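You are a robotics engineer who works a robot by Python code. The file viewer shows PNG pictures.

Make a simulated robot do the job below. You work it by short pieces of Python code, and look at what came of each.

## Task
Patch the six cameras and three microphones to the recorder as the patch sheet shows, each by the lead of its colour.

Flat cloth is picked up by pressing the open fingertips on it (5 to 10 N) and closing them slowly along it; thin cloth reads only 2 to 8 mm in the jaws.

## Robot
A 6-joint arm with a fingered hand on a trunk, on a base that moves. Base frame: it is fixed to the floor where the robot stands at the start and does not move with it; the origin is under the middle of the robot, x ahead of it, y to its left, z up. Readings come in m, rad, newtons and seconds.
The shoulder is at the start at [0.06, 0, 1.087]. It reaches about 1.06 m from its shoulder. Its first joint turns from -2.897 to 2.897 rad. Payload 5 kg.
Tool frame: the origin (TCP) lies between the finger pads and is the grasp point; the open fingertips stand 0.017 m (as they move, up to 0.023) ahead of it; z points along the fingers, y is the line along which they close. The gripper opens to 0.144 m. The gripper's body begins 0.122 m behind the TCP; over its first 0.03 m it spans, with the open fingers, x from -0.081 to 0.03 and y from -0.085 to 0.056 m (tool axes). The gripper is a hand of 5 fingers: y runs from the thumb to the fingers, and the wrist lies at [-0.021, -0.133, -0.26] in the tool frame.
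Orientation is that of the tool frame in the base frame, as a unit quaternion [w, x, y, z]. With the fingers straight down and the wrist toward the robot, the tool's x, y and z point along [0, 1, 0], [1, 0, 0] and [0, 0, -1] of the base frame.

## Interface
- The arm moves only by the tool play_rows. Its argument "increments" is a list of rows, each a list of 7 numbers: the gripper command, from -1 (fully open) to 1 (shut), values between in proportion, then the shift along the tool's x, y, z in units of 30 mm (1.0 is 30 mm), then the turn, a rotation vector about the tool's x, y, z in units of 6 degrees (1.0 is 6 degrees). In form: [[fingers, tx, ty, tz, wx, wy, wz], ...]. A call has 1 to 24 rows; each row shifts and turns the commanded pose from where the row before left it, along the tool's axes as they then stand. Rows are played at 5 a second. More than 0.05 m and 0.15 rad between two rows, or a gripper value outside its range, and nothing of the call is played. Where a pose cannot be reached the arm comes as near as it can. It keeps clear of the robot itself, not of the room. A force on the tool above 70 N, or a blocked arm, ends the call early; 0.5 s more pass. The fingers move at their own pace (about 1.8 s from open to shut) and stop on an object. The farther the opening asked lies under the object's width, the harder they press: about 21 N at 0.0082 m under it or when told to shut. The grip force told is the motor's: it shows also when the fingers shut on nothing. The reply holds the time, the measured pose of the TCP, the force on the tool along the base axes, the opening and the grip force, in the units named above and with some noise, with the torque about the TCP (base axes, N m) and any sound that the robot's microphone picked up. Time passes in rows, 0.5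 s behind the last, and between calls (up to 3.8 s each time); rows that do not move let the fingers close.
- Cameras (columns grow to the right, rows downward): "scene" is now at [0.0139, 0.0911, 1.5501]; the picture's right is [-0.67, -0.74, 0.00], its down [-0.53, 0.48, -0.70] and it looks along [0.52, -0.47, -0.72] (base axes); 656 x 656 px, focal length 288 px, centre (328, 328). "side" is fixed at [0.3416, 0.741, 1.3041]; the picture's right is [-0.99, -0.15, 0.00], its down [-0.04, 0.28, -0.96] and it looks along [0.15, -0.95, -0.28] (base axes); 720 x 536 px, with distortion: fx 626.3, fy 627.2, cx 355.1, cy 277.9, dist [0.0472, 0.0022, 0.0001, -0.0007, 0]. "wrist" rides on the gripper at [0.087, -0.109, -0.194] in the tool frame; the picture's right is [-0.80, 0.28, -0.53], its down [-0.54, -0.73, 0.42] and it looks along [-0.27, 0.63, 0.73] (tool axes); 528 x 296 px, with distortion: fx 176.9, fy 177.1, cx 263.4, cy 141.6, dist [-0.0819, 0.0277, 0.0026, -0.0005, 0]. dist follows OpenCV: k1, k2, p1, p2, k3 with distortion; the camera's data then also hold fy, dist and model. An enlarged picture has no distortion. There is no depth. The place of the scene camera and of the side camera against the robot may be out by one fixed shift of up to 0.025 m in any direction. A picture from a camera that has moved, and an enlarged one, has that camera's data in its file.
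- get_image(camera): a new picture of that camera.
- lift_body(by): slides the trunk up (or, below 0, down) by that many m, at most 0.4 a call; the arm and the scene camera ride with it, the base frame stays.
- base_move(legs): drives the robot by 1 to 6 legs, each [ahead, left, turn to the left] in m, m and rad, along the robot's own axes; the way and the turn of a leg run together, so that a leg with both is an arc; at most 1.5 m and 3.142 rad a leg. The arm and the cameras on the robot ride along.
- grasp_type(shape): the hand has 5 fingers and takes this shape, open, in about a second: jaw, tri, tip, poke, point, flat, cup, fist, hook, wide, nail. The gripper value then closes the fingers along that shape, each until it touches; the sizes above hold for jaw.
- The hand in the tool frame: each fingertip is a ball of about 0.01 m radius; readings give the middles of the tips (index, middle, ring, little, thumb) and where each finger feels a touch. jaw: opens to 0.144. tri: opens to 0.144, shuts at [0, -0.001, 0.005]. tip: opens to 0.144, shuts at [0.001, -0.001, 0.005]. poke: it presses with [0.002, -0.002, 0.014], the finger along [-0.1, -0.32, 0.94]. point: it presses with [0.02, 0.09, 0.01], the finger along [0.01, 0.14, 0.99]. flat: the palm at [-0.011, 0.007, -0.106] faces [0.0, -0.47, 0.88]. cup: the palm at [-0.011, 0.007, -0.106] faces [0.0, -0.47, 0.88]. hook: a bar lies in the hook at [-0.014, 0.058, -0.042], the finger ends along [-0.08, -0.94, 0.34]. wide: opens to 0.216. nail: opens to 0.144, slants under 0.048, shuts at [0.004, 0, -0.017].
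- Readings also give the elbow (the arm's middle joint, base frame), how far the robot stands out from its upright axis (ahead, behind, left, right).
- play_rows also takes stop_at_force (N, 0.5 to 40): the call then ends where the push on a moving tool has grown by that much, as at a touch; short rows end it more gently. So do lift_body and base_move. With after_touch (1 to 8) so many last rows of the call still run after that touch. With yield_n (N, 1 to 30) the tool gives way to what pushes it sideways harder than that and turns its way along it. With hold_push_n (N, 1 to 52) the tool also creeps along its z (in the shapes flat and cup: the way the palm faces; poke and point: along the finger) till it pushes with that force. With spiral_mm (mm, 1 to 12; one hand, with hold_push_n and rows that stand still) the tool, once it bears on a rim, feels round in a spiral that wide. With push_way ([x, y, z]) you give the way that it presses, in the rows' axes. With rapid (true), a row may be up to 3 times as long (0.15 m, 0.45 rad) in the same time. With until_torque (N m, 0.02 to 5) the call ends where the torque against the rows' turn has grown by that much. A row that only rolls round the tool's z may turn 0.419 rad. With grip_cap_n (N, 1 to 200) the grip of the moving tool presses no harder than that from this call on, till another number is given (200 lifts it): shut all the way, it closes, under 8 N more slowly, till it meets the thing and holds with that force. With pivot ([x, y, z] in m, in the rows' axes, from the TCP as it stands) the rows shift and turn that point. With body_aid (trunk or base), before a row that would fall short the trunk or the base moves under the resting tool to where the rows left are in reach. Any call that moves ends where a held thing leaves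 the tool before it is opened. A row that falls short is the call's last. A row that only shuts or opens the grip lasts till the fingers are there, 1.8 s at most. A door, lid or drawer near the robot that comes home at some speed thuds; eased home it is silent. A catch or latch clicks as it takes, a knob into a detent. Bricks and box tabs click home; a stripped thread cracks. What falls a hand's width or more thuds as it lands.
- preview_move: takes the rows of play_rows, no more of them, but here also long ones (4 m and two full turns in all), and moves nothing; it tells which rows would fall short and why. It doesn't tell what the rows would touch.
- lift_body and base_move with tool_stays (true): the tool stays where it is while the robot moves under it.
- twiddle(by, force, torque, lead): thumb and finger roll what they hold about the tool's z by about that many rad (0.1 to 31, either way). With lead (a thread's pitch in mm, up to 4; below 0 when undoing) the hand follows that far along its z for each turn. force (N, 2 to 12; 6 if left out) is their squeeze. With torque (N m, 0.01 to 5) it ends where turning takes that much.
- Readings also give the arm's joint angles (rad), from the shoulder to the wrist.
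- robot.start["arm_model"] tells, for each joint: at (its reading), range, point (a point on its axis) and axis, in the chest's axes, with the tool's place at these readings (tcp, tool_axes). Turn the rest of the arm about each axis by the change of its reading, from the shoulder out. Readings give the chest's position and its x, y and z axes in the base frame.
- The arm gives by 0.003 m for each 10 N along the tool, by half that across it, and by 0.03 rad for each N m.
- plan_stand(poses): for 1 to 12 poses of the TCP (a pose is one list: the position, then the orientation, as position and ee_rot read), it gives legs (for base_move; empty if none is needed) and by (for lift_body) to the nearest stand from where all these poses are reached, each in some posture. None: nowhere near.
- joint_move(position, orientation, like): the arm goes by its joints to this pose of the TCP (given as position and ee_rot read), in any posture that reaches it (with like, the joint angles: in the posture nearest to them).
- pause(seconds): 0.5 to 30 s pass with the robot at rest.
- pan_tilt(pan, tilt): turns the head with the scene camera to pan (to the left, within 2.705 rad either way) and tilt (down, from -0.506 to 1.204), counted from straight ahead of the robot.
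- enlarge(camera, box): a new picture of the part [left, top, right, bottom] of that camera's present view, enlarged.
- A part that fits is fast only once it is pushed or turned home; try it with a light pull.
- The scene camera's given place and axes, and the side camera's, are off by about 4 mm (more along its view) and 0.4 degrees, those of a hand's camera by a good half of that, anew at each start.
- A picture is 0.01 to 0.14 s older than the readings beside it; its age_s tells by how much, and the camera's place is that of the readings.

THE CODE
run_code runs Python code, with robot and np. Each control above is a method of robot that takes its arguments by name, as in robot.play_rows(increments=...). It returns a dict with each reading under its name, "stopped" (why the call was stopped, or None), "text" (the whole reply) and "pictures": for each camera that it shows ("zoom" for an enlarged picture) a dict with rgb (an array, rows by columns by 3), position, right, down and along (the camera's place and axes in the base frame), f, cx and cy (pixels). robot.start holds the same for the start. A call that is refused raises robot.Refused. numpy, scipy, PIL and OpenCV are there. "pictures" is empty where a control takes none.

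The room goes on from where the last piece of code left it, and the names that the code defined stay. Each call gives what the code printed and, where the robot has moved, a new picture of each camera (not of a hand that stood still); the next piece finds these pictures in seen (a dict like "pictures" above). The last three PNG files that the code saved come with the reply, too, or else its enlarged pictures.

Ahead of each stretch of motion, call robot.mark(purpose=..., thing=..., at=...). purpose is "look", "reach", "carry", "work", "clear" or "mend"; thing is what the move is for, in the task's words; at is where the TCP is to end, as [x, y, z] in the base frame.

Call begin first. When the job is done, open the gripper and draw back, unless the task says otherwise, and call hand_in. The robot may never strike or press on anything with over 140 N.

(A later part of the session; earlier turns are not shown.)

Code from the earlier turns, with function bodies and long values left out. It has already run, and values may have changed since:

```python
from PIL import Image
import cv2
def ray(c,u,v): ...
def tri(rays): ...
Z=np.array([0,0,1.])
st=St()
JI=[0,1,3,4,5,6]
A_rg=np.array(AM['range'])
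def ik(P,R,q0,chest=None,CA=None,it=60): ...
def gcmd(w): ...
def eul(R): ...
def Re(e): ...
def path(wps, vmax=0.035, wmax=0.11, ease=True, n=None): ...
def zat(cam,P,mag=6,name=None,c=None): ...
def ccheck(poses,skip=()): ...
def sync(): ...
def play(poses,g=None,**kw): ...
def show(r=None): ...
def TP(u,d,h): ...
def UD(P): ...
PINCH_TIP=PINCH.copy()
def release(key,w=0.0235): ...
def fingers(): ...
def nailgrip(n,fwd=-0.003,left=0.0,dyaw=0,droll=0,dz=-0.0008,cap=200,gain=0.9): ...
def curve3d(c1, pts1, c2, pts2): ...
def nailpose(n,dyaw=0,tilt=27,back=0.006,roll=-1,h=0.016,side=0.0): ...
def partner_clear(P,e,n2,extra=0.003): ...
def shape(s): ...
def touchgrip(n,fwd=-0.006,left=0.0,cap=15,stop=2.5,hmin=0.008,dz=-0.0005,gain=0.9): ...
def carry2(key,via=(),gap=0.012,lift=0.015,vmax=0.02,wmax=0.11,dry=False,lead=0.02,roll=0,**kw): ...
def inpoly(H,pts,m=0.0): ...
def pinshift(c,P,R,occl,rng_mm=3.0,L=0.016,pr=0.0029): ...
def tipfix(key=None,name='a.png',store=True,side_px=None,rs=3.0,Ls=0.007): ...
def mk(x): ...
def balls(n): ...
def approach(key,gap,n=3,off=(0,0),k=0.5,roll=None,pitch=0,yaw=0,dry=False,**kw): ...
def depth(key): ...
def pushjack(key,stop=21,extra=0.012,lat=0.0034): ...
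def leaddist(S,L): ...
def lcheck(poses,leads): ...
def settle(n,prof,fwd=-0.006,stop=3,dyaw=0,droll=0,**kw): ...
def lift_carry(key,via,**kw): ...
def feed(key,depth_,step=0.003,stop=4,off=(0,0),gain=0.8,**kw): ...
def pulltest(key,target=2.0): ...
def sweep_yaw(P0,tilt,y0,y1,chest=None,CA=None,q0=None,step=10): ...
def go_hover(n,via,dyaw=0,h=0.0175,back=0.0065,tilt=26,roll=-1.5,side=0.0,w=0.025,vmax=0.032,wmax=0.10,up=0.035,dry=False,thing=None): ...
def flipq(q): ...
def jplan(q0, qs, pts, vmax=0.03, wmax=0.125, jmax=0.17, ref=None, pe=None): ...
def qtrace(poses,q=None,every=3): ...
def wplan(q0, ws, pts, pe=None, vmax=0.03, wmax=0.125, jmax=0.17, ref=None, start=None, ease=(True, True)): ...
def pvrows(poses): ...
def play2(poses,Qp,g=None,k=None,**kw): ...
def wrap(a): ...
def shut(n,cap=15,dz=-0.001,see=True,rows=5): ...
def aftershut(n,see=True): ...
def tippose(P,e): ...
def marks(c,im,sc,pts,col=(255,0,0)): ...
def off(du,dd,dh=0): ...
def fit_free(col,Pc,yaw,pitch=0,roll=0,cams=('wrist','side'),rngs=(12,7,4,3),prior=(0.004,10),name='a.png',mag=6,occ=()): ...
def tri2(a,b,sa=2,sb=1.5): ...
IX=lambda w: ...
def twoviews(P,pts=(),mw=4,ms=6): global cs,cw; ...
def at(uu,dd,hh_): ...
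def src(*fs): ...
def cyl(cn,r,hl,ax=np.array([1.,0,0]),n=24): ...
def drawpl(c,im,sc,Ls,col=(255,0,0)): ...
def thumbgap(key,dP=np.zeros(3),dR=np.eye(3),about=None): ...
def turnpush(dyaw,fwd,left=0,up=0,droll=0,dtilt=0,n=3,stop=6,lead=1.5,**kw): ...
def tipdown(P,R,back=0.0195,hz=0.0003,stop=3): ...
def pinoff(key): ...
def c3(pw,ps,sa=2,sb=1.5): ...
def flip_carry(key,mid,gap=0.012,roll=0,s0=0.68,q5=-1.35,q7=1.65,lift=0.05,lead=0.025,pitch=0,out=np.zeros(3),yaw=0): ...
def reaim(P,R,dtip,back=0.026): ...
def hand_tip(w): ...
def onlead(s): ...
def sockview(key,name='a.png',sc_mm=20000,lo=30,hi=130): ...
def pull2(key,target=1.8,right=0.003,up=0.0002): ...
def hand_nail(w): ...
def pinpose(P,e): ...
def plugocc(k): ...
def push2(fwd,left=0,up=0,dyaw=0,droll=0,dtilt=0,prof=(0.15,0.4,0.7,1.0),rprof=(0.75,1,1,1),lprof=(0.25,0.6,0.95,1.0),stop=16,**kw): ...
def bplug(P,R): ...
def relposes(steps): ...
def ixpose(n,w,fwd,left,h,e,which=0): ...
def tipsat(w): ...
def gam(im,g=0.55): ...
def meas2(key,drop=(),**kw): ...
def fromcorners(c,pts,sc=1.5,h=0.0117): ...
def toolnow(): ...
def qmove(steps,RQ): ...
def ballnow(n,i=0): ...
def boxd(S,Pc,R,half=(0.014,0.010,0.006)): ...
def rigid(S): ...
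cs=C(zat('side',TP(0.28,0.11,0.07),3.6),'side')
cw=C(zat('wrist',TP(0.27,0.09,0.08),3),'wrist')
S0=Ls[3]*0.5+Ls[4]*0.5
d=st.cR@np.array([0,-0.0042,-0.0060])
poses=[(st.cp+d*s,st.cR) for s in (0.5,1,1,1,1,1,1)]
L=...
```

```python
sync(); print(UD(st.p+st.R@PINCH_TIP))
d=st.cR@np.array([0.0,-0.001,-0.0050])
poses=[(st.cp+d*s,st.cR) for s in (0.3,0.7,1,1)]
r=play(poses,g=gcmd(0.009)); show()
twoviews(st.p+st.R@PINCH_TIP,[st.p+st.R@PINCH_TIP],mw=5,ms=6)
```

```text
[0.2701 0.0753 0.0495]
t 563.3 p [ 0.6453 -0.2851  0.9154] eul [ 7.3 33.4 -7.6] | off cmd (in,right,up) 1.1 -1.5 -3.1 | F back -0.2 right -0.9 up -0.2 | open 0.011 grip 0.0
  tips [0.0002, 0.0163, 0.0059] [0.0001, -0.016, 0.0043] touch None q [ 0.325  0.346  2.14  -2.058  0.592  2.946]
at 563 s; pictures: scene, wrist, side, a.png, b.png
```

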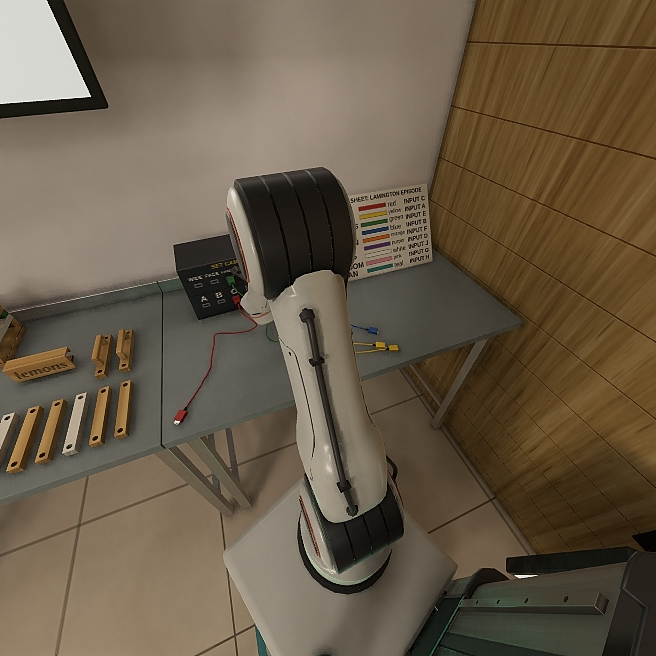

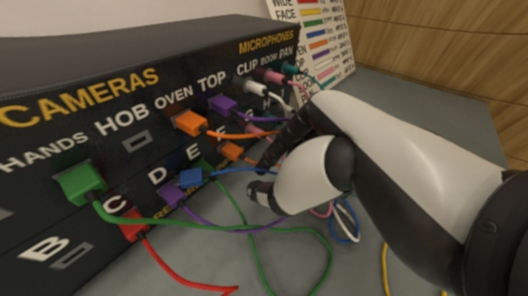

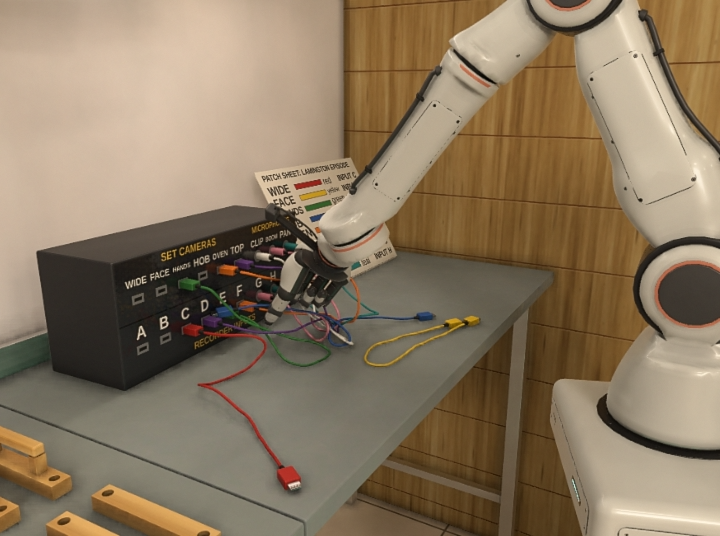

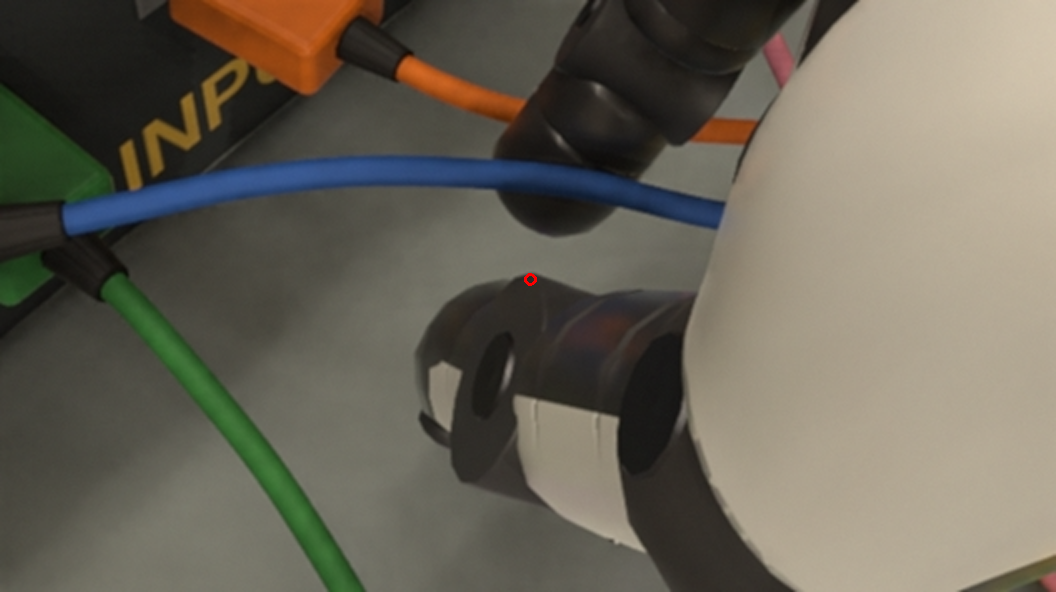

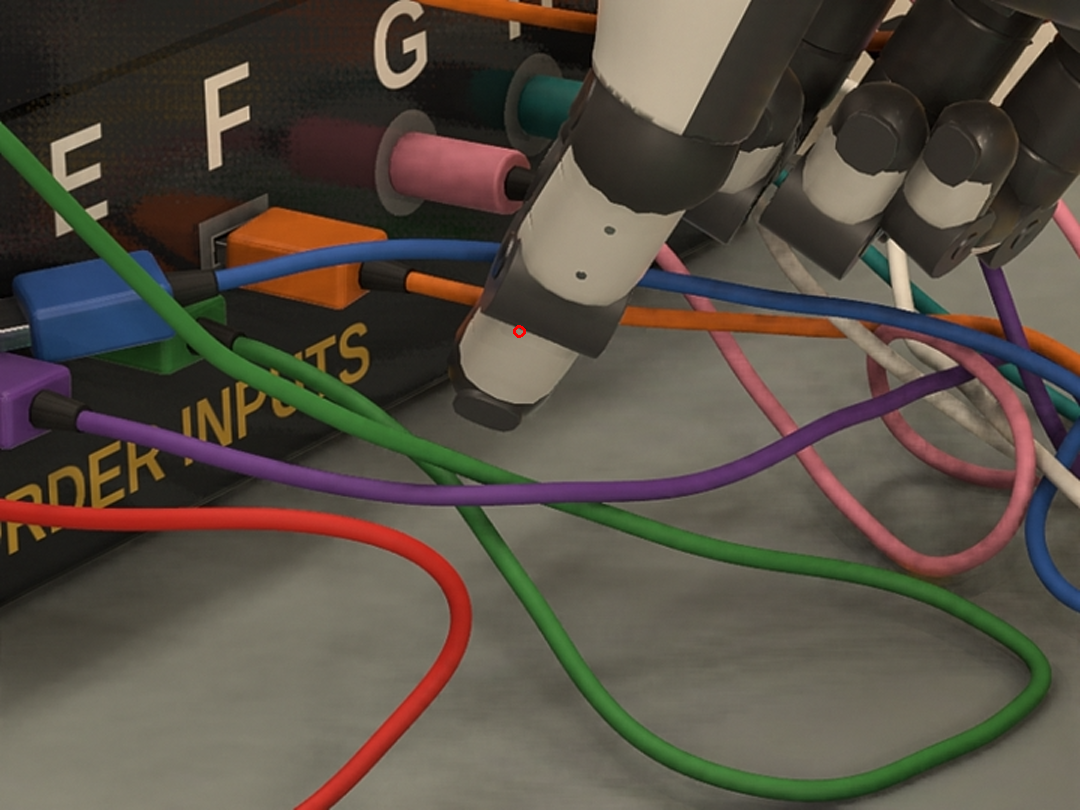

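```python
sync(); e0=eul(st.cR); print(UD(st.cp+st.cR@PINCH_TIP))
wps=[tippose(TP(0.268,0.087,0.075),[6,33,-7]),tippose(TP(0.268,0.112,0.108),[2,32,-5])]
poses=path(wps,vmax=0.011)
ccheck(poses); 
robot.mark(purpose='mend',thing='blue plug, drawn out by its lead',at=list(poses[-1][0]))
r=play([(st.cp,st.cR)]*2+poses,g=1,grip_cap_n=8,stop_at_force=5); show()
twoviews(TP(0.25,0.08,0.07),[],mw=2.5,ms=4)
```

```text
[0.2698 0.0784 0.0529]
rows 8, box 61 mm (row 0, ball 44), plugs 21 mm (row 0, ball 44), table 39, joint step 0.07, ik err 0.0000, q [ 0.3   0.17  0.    2.18 -1.66  0.62  2.57]
t 567.4 p [ 0.6148 -0.2734  0.9712] eul [ 1.7 32.6 -4.6] | off cmd (in,right,up) 0.7 0.1 -0.1 | F back -0.4 right 0.7 up -1.1 | open 0.0002 grip 8.1
  tips [0.0017, 0.0057, 0.0061] [0.0004, -0.0079, 0.0048] touch None q [ 0.304  0.164  2.183 -1.669  0.602  2.599]
at 567 s; pictures: scene, wrist, side, a.png, b.png
```

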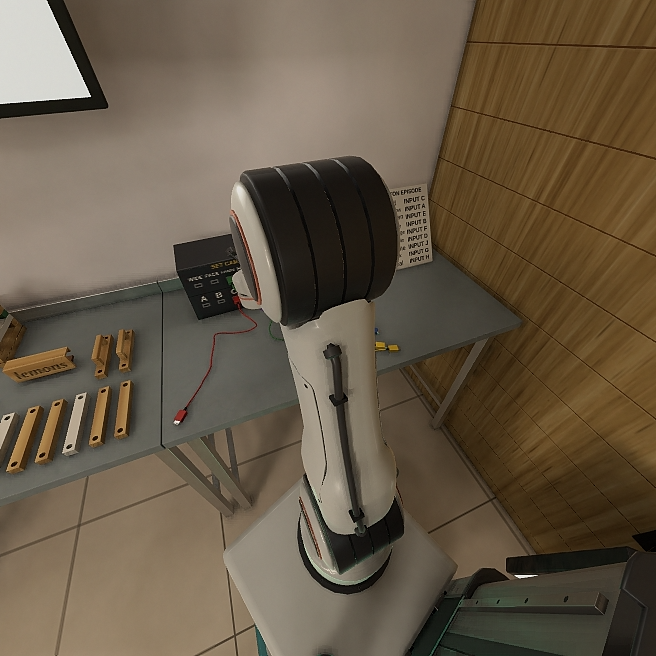

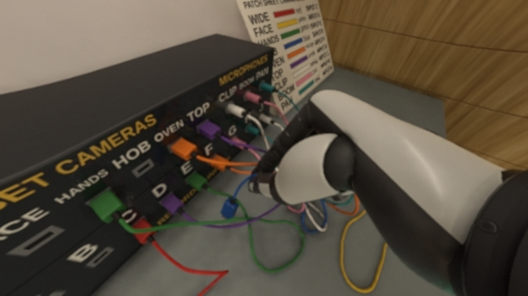

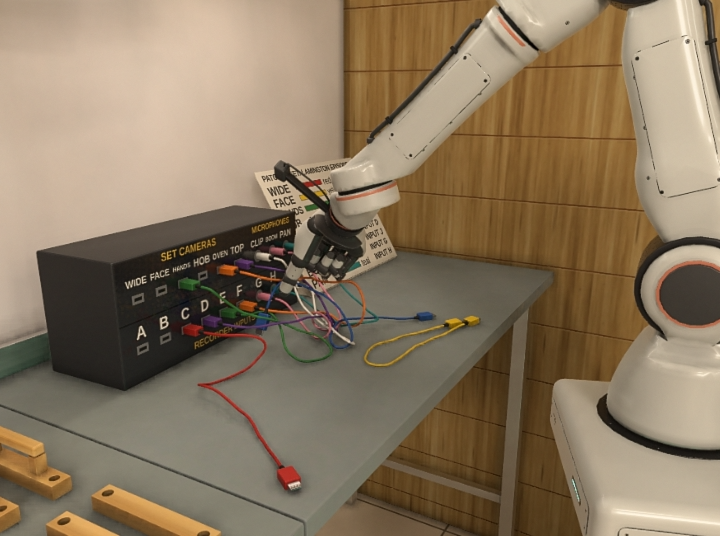

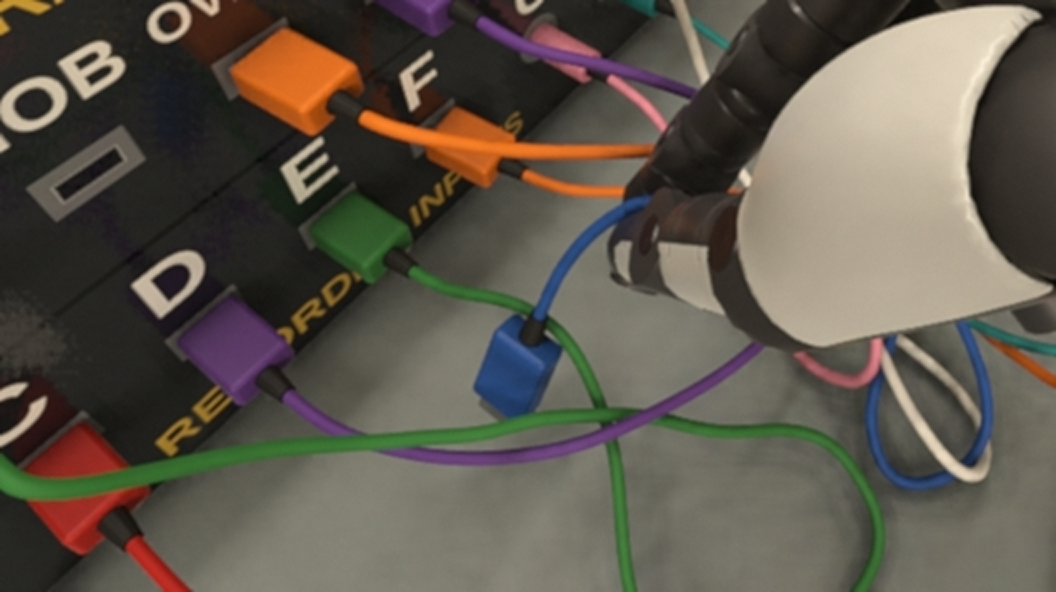

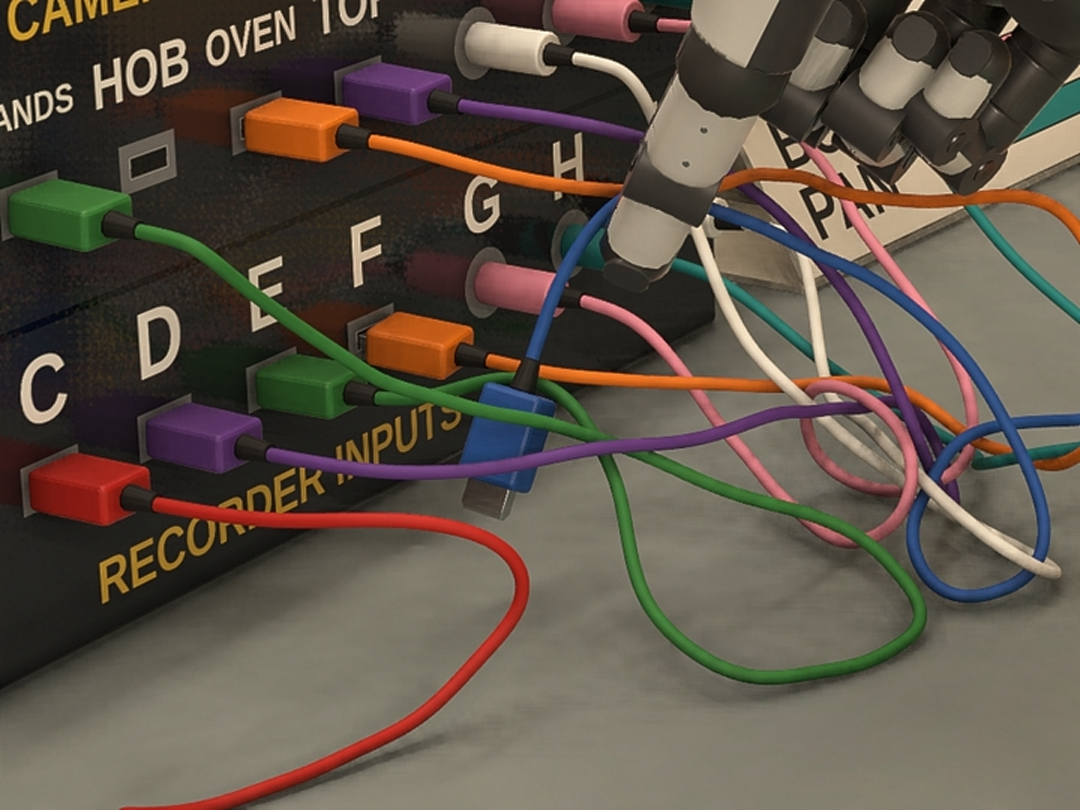

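```python
for a,b in [((536,330),(525,375)),((497,412),(486,512)),((545,300),(535,345)),((640,203),(612,205))]:
    X,e=tri([ray(cw,a[0]/2,a[1]/2),ray(cs,b[0]/1.5,b[1]/1.5)])[:2]; print(UD(X).round(3),e)
print('greenE'); GE2=c3([(412,270),(450,292),(510,302),(560,330),(598,390),(615,470),(628,580)],[(378,398),(420,396),(480,383),(545,388),(585,420),(615,475),(630,560),(660,630),(720,670),(790,675)])
print('greenU'); GU2=c3([(40,487),(200,465),(400,440),(520,422),(600,414),(700,427),(800,432),(860,470),(878,530)],[(135,230),(200,255),(300,335),(400,388),(500,412),(600,440),(700,485),(800,515),(880,550),(920,610),(880,660)])
print('purpleD'); PD2=c3([(290,397),(350,438),(450,458),(550,452),(650,415),(750,350)],[(268,453),(350,468),(450,470),(550,458),(650,442),(740,425),(810,408),(890,405)])
print('orangeU'); c3([(362,115),(420,140),(500,152),(580,152),(645,150)],[(370,140),(450,163),(530,183),(615,190),(725,185),(780,176),(860,196),(950,200)])
print(UD(st.p+st.R@PINCH_TIP))
```

```text
[0.238 0.09  0.07 ] [0.0007687626012151762, 0.0007687626012148781]
[0.222 0.085 0.032] [0.00029863809497448525, 0.0002986380949743164]
[0.244 0.089 0.077] [0.0005273303766399756, 0.0005273303766398707]
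[0.266 0.105 0.116] [0.002735500622828932, 0.002735500622828714]
greenE
[0.234 0.038 0.055] 0.2
[0.235 0.056 0.059] 0.2
[0.242 0.075 0.063] 0.0
[0.245 0.094 0.062] 0.1
[0.24  0.112 0.052] 0.1
[0.227 0.128 0.041] 0.0
[0.209 0.146 0.027] 0.0
greenU
[0.139 0.056 0.128] 0.2
[0.159 0.065 0.107] 0.2
[0.192 0.085 0.078] 0.4
[0.216 0.103 0.066] 0.4
[0.234 0.118 0.056] 0.1
[0.253 0.141 0.039] 0.2
[0.276 0.167 0.024] 0.3
[0.284 0.189 0.005] 0.0
[0.27  0.202 0.007] 0.5
purpleD
[0.184 0.039 0.054] 0.2
[0.187 0.063 0.053] 0.1
[0.2   0.09  0.053] 0.1
[0.217 0.113 0.055] 0.3
[0.242 0.13  0.055] 0.3
[0.278 0.143 0.052] 0.2
orangeU
[0.237 0.038 0.134] 0.1
[0.241 0.053 0.13 ] 0.1
[0.254 0.069 0.123] 0.2
[0.27  0.084 0.117] 0.2
[0.283 0.097 0.115] 0.2
[0.2681 0.1112 0.108 ]
at 567 s; pictures: none, as the robot has not moved
```

```python
sync()
wps=[tippose(TP(0.264,0.115,0.14),[1,32,-4]),tippose(TP(0.258,0.15,0.162),[1,30,-2]),tippose(TP(0.246,0.208,0.15),[4,28,0]),tippose(TP(0.230,0.252,0.118),[8,26,0])]
poses=path(wps,vmax=0.014)
ccheck(poses); 
robot.mark(purpose='mend',thing='blue plug, carried by its lead to free table',at=list(poses[-1][0]))
r=play(poses,g=1); show()
twoviews(TP(0.23,0.21,0.06),[],mw=2,ms=3)
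```

```text
rows 16, box 95 mm (row 0, ball 44), plugs 56 mm (row 1, ball 9), table 97, joint step 0.08, ik err 0.0000, q [ 0.27 -0.23  0.    2.5  -1.28  0.55  2.13]
t 571.4 p [ 0.495  -0.1914  0.9802] eul [ 7.4 26.5  0.6] | off cmd (in,right,up) 0.1 -0.9 -1.3 | F back 0.3 right -0.6 up -0.5 | open 0.0002 grip 7.4
  tips [0.0017, 0.0057, 0.0061] [0.0004, -0.0079, 0.0048] touch None q [ 0.276 -0.237  2.508 -1.265  0.534  2.126]
at 572 s; pictures: scene, wrist, side, a.png, b.png
```

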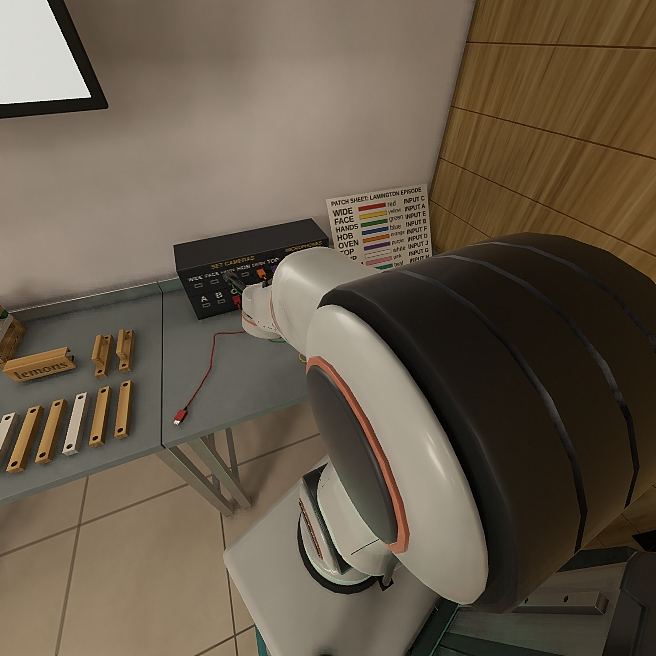

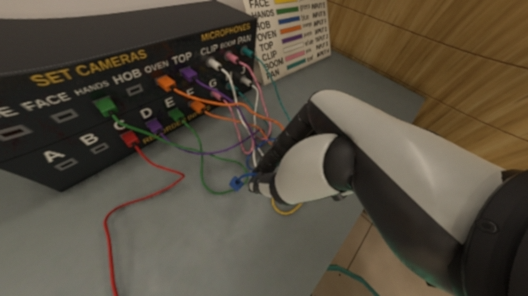

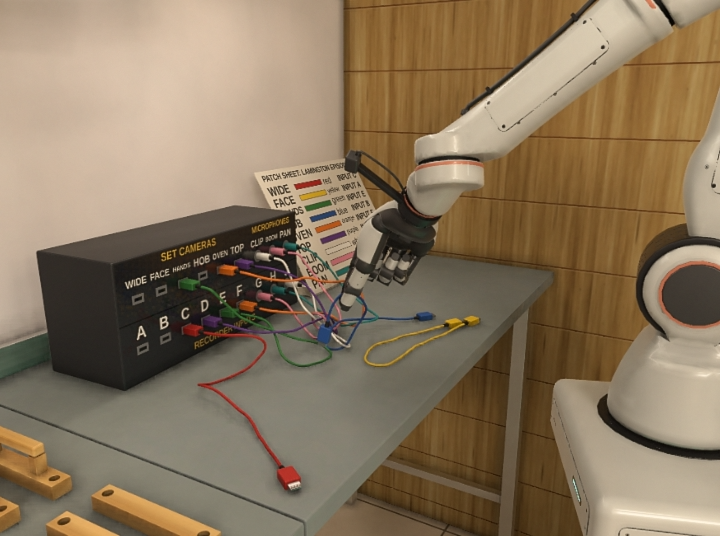

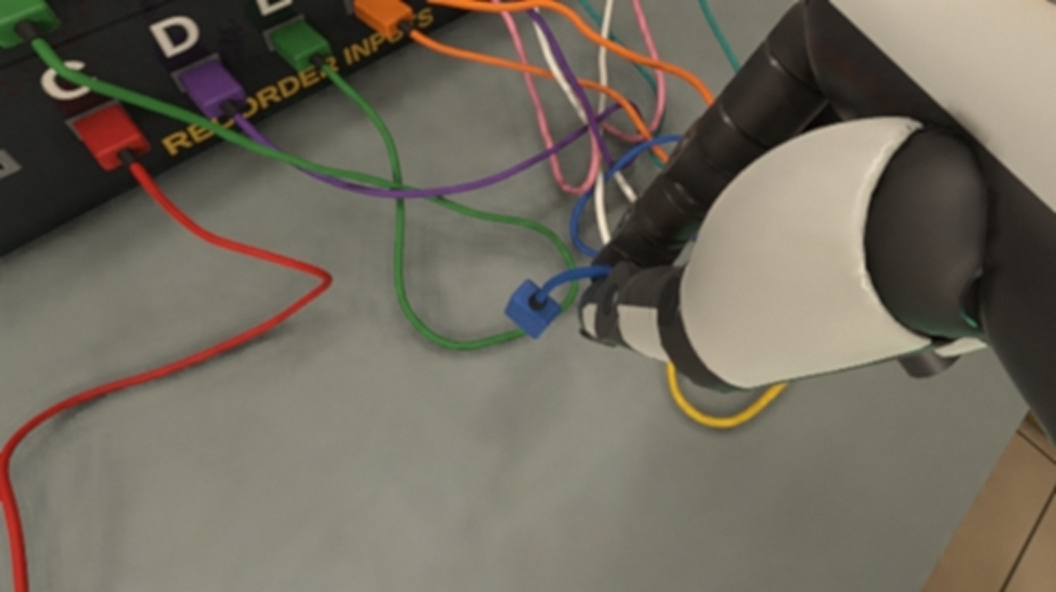

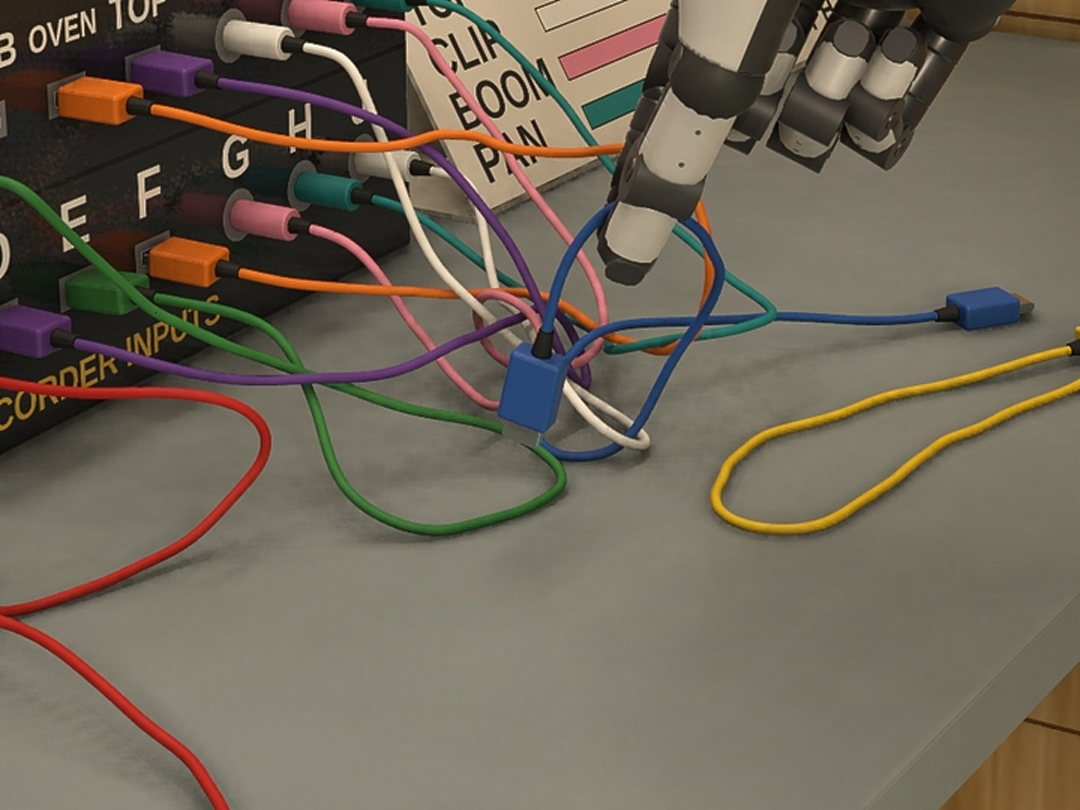

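```python
X=tri2((537,300),(541,345)); print(UD(X))
twoviews(X-Z*0.015,[],mw=6,ms=6)
z=zat('side',TP(0.33,0.17,0.025),6); Image.fromarray(cv2.resize(z['rgb'],None,fx=1.5,fy=1.5,interpolation=cv2.INTER_CUBIC)).save('c.png')
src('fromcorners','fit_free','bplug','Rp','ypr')
```

```text
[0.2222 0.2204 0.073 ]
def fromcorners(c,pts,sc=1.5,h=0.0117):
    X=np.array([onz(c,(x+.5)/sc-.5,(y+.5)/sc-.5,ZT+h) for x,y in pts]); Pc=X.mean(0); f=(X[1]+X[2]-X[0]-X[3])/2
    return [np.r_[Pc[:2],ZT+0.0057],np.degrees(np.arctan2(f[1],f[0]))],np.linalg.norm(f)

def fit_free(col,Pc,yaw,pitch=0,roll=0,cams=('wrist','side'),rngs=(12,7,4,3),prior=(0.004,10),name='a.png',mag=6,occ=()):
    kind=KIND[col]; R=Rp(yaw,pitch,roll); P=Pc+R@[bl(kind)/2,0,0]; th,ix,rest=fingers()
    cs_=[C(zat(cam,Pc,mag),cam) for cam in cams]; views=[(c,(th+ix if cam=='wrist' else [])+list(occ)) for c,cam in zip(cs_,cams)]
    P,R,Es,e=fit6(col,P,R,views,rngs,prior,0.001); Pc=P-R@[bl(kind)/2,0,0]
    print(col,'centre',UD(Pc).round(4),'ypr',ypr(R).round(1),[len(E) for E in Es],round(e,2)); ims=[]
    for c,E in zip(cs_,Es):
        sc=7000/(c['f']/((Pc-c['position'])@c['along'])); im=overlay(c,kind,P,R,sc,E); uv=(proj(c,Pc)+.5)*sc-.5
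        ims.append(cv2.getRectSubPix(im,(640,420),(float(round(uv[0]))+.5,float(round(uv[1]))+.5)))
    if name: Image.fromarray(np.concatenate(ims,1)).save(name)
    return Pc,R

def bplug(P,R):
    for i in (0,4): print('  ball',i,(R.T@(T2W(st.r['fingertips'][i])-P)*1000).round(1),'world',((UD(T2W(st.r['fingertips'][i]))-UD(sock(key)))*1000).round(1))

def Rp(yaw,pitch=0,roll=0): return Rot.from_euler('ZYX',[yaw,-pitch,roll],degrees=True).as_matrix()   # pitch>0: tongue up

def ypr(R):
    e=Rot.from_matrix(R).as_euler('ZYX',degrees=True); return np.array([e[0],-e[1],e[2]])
at 572 s; pictures: a.png, b.png, c.png
```

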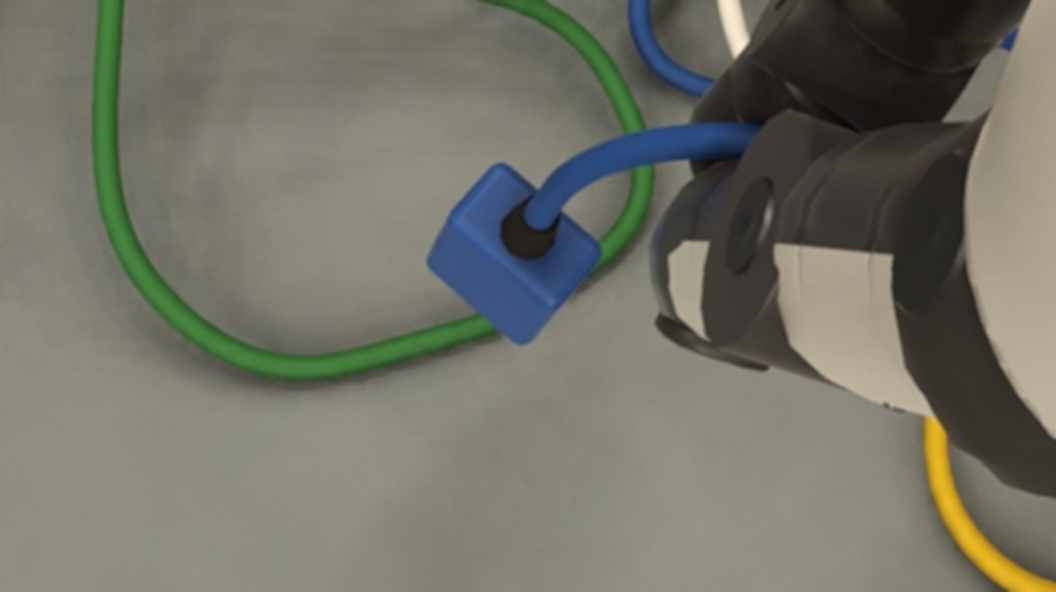

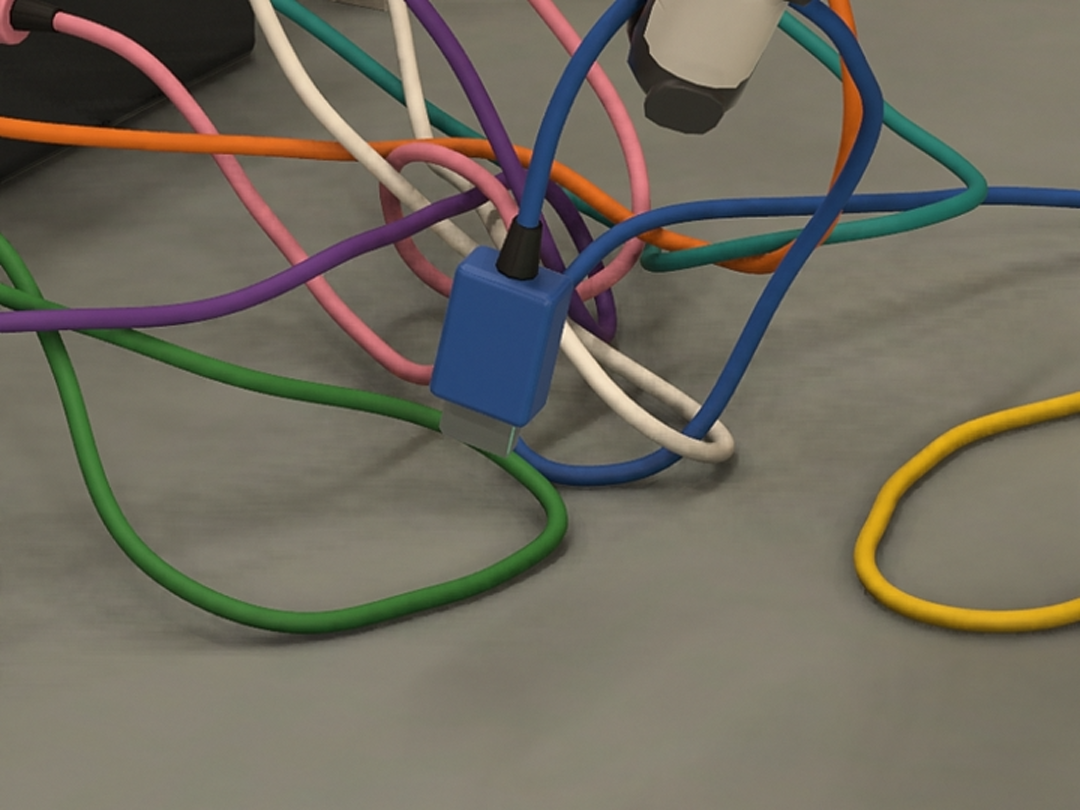

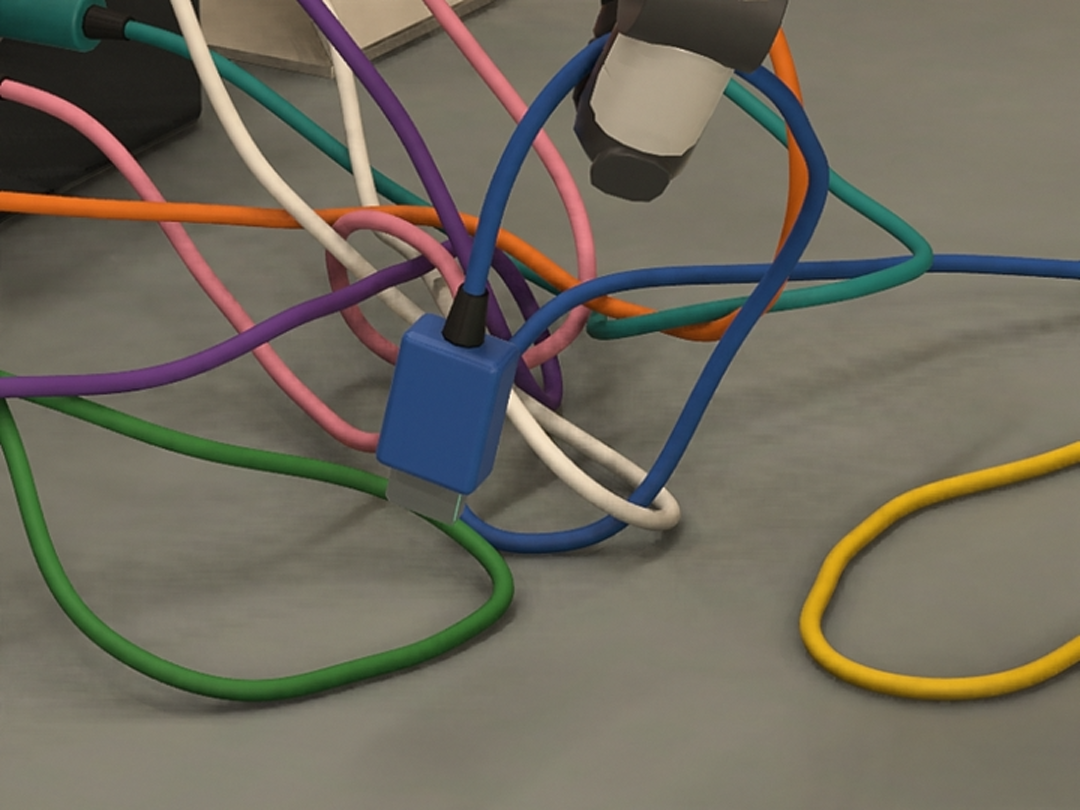

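```python
K=[tri2(a,b) for a,b in [((447,220),(460,264)),((555,310),(553,297)),((602,250),(575,278)),((428,262),(431,393)),((522,347),(526,428))]]
for k in K: print(UD(k).round(4))
wv=(K[1]-K[0]+K[4]-K[3])/2; ax=(K[3]+K[4]-K[0]-K[1])/2
print(np.degrees(np.arctan2(wv[1],wv[0])),wv*1000,ax*1000)
ax/=np.linalg.norm(ax); wv-=ax*(ax@wv); wv/=np.linalg.norm(wv); RQ=np.c_[ax,wv,np.cross(ax,wv)]
Pc=(K[0]+K[1]+K[3]+K[4])/4; nrm=RQ[:,2]*np.sign(RQ[:,2]@(K[2]-K[1])); Pc=Pc+nrm*0.006
print(UD(Pc),UD(Pc+ax*0.024),np.degrees(np.arctan2(-nrm[1],-nrm[0])),UD(st.p+st.R@PINCH_TIP))
```

```text
[0.2157 0.2121 0.0715]
[0.2187 0.23   0.0673]
[0.2293 0.2282 0.0672]
[0.2169 0.2049 0.0447]
[0.2195 0.2231 0.0405]
169.8618433903423 [-17.9719   3.2136  -4.2276] [  6.2747  -3.2446 -26.8197]
[0.2236 0.2167 0.0565] [0.2245 0.2107 0.0333] 78.88522248491881 [0.2291 0.2519 0.1167]
at 572 s; pictures: none, as the robot has not moved
```

```python
sync()
wps=[tippose(TP(0.217,0.273,0.088),[14,24,1]),tippose(TP(0.191,0.287,0.068),[16,23,1]),tippose(TP(0.166,0.299,0.043),[14,23,1]),tippose(TP(0.156,0.302,0.021),[10,23,1])]
poses=path(wps,vmax=0.012)
ccheck(poses); print(A_rg)
robot.mark(purpose='mend',thing='blue plug, laid flat on the table',at=list(poses[-1][0]))
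r=play(poses,g=1); show()
twoviews(TP(0.19,0.26,0.02),[],mw=2,ms=3)
```

```text
rows 14, box 229 mm (row 0, ball 13), plugs 190 mm (row 0, ball 13), table 7, joint step 0.08, ik err 0.0656, q [-0.   -0.08  0.    2.57 -1.62  0.65  2.65]
[[-2.8623  2.8623]
 [-1.4661  2.0595]
 [ 0.      0.    ]
 [ 0.0349  2.5656]
 [-2.8623  2.8623]
 [-2.8623  2.8623]
 [-3.002   3.002 ]]
t 573.0 p [ 0.4832 -0.1796  0.9599] eul [12.5 25.   1.1] | off cmd (in,right,up) 34.8 65.8 75.3 | F back -0.1 right 0.6 up -0.5 | open 0.0002 grip 8.0
  tips [0.0017, 0.0057, 0.0061] [0.0004, -0.0079, 0.0048] touch None q [ 0.298 -0.243  2.562 -1.293  0.436  2.124]
at 574 s; pictures: scene, wrist, side, a.png, b.png
```

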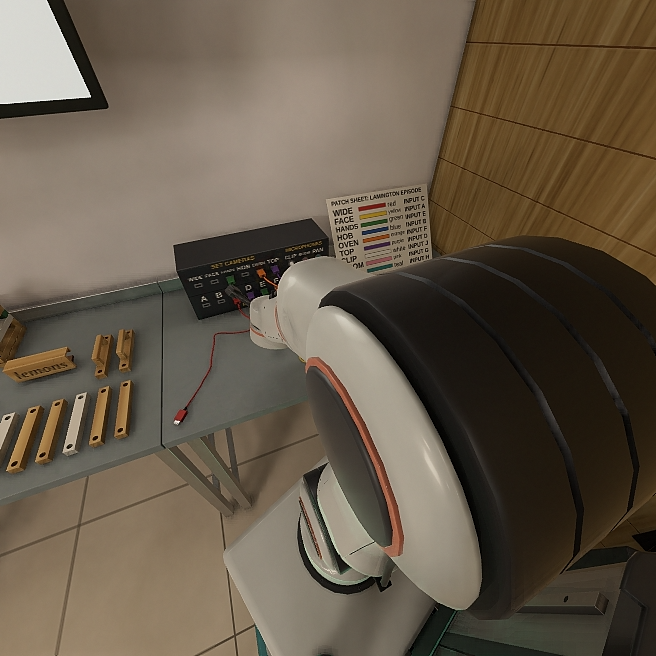

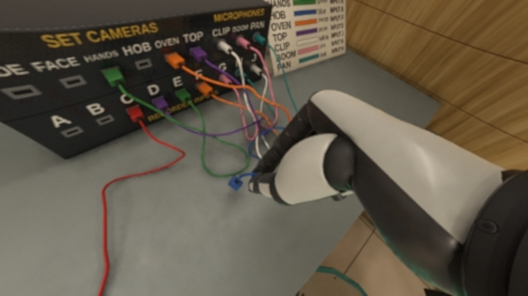

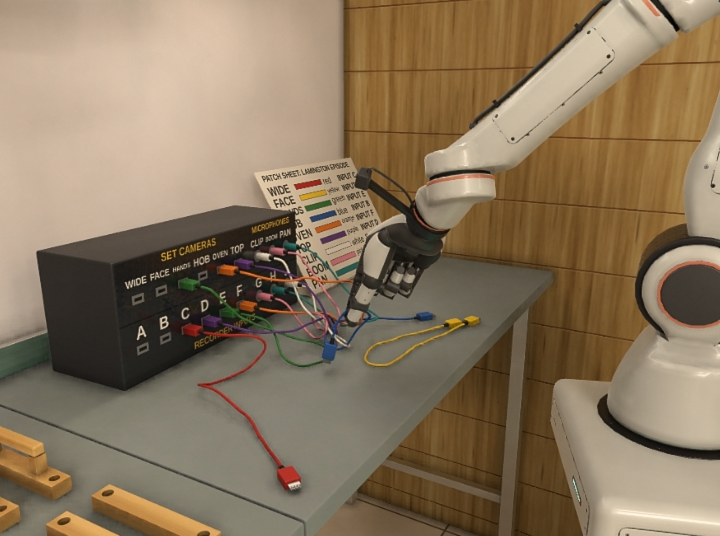

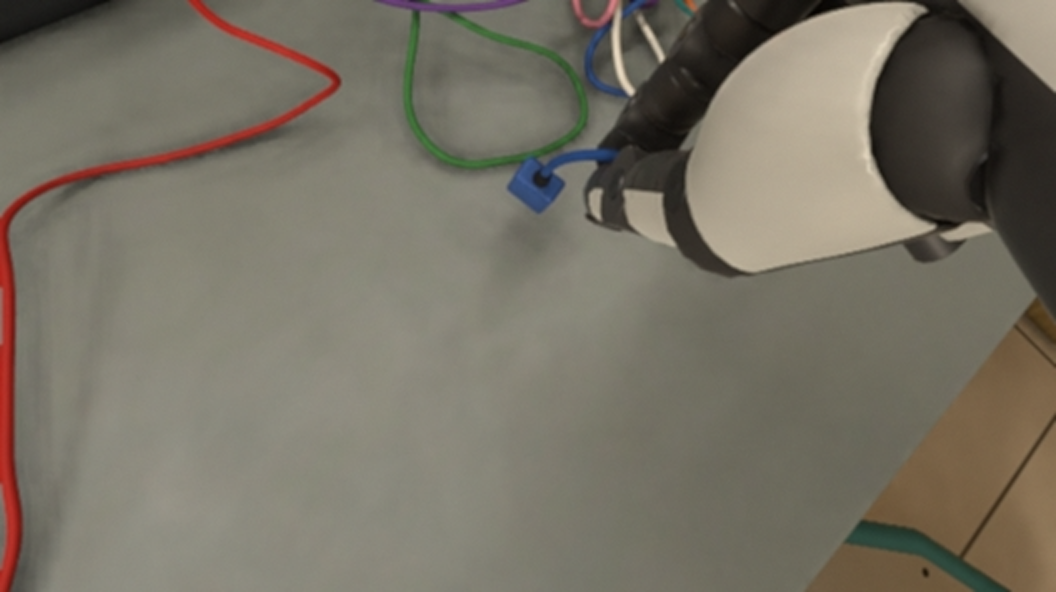

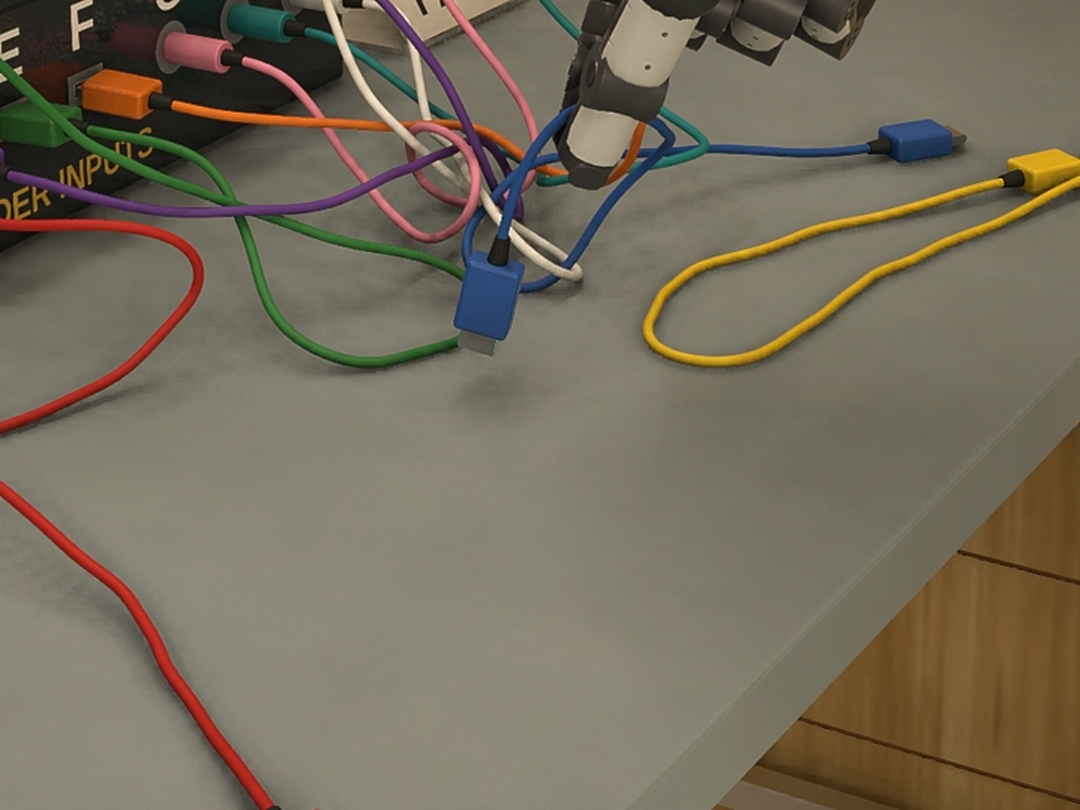

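```python
print(st.r['text'][:600]); sync(); print(UD(st.cp+st.cR@PINCH_TIP),eul(st.cR)); print(UD(st.p+st.R@PINCH_TIP),eul(st.R))
for P in [TP(0.213,0.270,0.085),TP(0.191,0.28,0.068),TP(0.166,0.29,0.043),TP(0.156,0.293,0.021)]:
    for e in ([12,20,1],[12,10,1],[5,12,1],[0,12,0],[-10,15,0],[-20,20,0],[10,15,8],[10,15,-8],[-40,20,0]):
        p,_=tippose(P,e); q,er=ik(p,Re(e),st.q); print(UD(P).round(3),e,q[JI].round(2),round(er,4))
```

```text
t: 573.0
position: [0.4832, -0.1796, 0.9599]
ee_rot: [-0.033, 0.97, 0.108, 0.214]
ft_force: [-0.1, -0.6, -0.5]
ft_torque: [0.02, 0.01, -0.01]
opening: 0.0002
finger_force: 8.0
shape: tip
fingertips: [[0.0017, 0.0057, 0.0061], [-0.012, -0.0027, -0.0823], [-0.0344, -0.0059, -0.0931], [-0.0531, -0.0082, -0.0998], [0.0004, -0.0079, 0.0048]]
joint angles: [0.298, -0.243, 0.0, 2.562, -1.293, 0.436, 2.124]
elbow: [0.0133, 0.0133, 1.4426]
out of reach, approached as far as the arm can: row 4 (row 4: joint 3 at its end (1 is at the shoulder); short by 0.007 m and 0.017 rad)
joints allow a turn about th
[0.2234 0.2669 0.0935] [10. 23.  1.]
[0.2216 0.2672 0.0964] [12.4568 24.9938  1.1257]
[0.213 0.27  0.085] [12, 20, 1] [ 0.22 -0.19  2.52 -1.25  0.57  2.03] 0.0
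[0.213 0.27  0.085] [12, 10, 1] [ 0.17 -0.11  2.39 -1.12  0.78  1.74] 0.0
[0.213 0.27  0.085] [5, 12, 1] [ 0.14 -0.09  2.38 -1.15  0.85  1.87] 0.0
[0.213 0.27  0.085] [0, 12, 0] [ 0.1  -0.06  2.36 -1.18  0.95  1.94] 0.0
[0.213 0.27  0.085] [-10, 15, 0] [ 0.06 -0.02  2.33 -1.2   1.06  2.1 ] 0.0
[0.213 0.27  0.085] [-20, 20, 0] [ 0.01  0.01  2.32 -1.23  1.15  2.31] 0.0
[0.213 0.27  0.085] [10, 15, 8] [ 0.28 -0.14  2.4  -0.88  0.62  1.59] 0.0
[0.213 0.27  0.085] [10, 15, -8] [ 0.05 -0.11  2.48 -1.46  0.88  2.16] 0.0
[0.213 0.27  0.085] [-40, 20, 0] [-0.01  0.16  2.14 -1.16  1.42  2.4 ] 0.0
[0.191 0.28  0.068] [12, 20, 1] [ 0.14 -0.17  2.55 -1.33  0.6   2.17] 0.0
[0.191 0.28  0.068] [12, 10, 1] [ 0.1  -0.09  2.42 -1.17  0.79  1.85] 0.0
[0.191 0.28  0.068] [5, 12, 1] [ 0.07 -0.07  2.41 -1.19  0.87  1.97] 0.0
[0.191 0.28  0.068] [0, 12, 0] [ 0.03 -0.04  2.38 -1.2   0.96  2.03] 0.0
[0.191 0.28  0.068] [-10, 15, 0] [-0.01  0.    2.35 -1.21  1.07  2.19] 0.0
[0.191 0.28  0.068] [-20, 20, 0] [-0.05  0.04  2.34 -1.23  1.16  2.39] 0.0
[0.191 0.28  0.068] [10, 15, 8] [ 0.21 -0.13  2.44 -0.96  0.62  1.73] 0.0
[0.191 0.28  0.068] [10, 15, -8] [-0.02 -0.07  2.5  -1.48  0.92  2.25] 0.0001
[0.191 0.28  0.068] [-40, 20, 0] [-0.07  0.18  2.16 -1.14  1.42  2.47] 0.0
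[0.166 0.29  0.043] [12, 20, 1] [ 0.05 -0.11  2.57 -1.44  0.63  2.36] 0.0096
[0.166 0.29  0.043] [12, 10, 1] [ 0.02 -0.04  2.45 -1.23  0.8   2.  ] 0.0
[0.166 0.29  0.043] [5, 12, 1] [-0.01 -0.02  2.43 -1.23  0.87  2.11] 0.0001
[0.166 0.29  0.043] [0, 12, 0] [-0.05  0.02  2.4  -1.23  0.96  2.16] 0.0
[0.166 0.29  0.043] [-10, 15, 0] [-0.08  0.06  2.37 -1.22  1.07  2.3 ] 0.0
[0.166 0.29  0.043] [-20, 20, 0] [-0.13  0.1   2.35 -1.23  1.15  2.5 ] 0.0
[0.166 0.29  0.043] [10, 15, 8] [ 0.13 -0.09  2.48 -1.06  0.61  1.93] 0.0
[0.166 0.29  0.043] [10, 15, -8] [-0.11 -0.    2.51 -1.52  0.95  2.37] 0.0
[0.166 0.29  0.043] [-40, 20, 0] [-0.13  0.24  2.17 -1.12  1.4   2.55] 0.0
[0.156 0.293 0.021] [12, 20, 1] [ 0.02 -0.05  2.57 -1.55  0.64  2.51] 0.0175
[0.156 0.293 0.021] [12, 10, 1] [-0.01  0.02  2.46 -1.29  0.78  2.11] 0.0
[0.156 0.293 0.021] [5, 12, 1] [-0.04  0.04  2.44 -1.28  0.85  2.21] 0.0
[0.156 0.293 0.021] [0, 12, 0] [-0.08  0.07  2.41 -1.26  0.94  2.25] 0.0
[0.156 0.293 0.021] [-10, 15, 0] [-0.11  0.11  2.37 -1.24  1.04  2.39] 0.0
[0.156 0.293 0.021] [-20, 20, 0] [-0.15  0.16  2.35 -1.24  1.12  2.58] 0.0
[0.156 0.293 0.021] [10, 15, 8] [ 0.09 -0.03  2.5  -1.15  0.59  2.08] 0.0
[0.156 0.293 0.021] [10, 15, -8] [-0.14  0.06  2.52 -1.56  0.95  2.47] 0.0
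[0.156 0.293 0.021] [-40, 20, 0] [-0.16  0.29  2.17 -1.1   1.36  2.62] 0.0
at 574 s; pictures: scene, wrist, side
```

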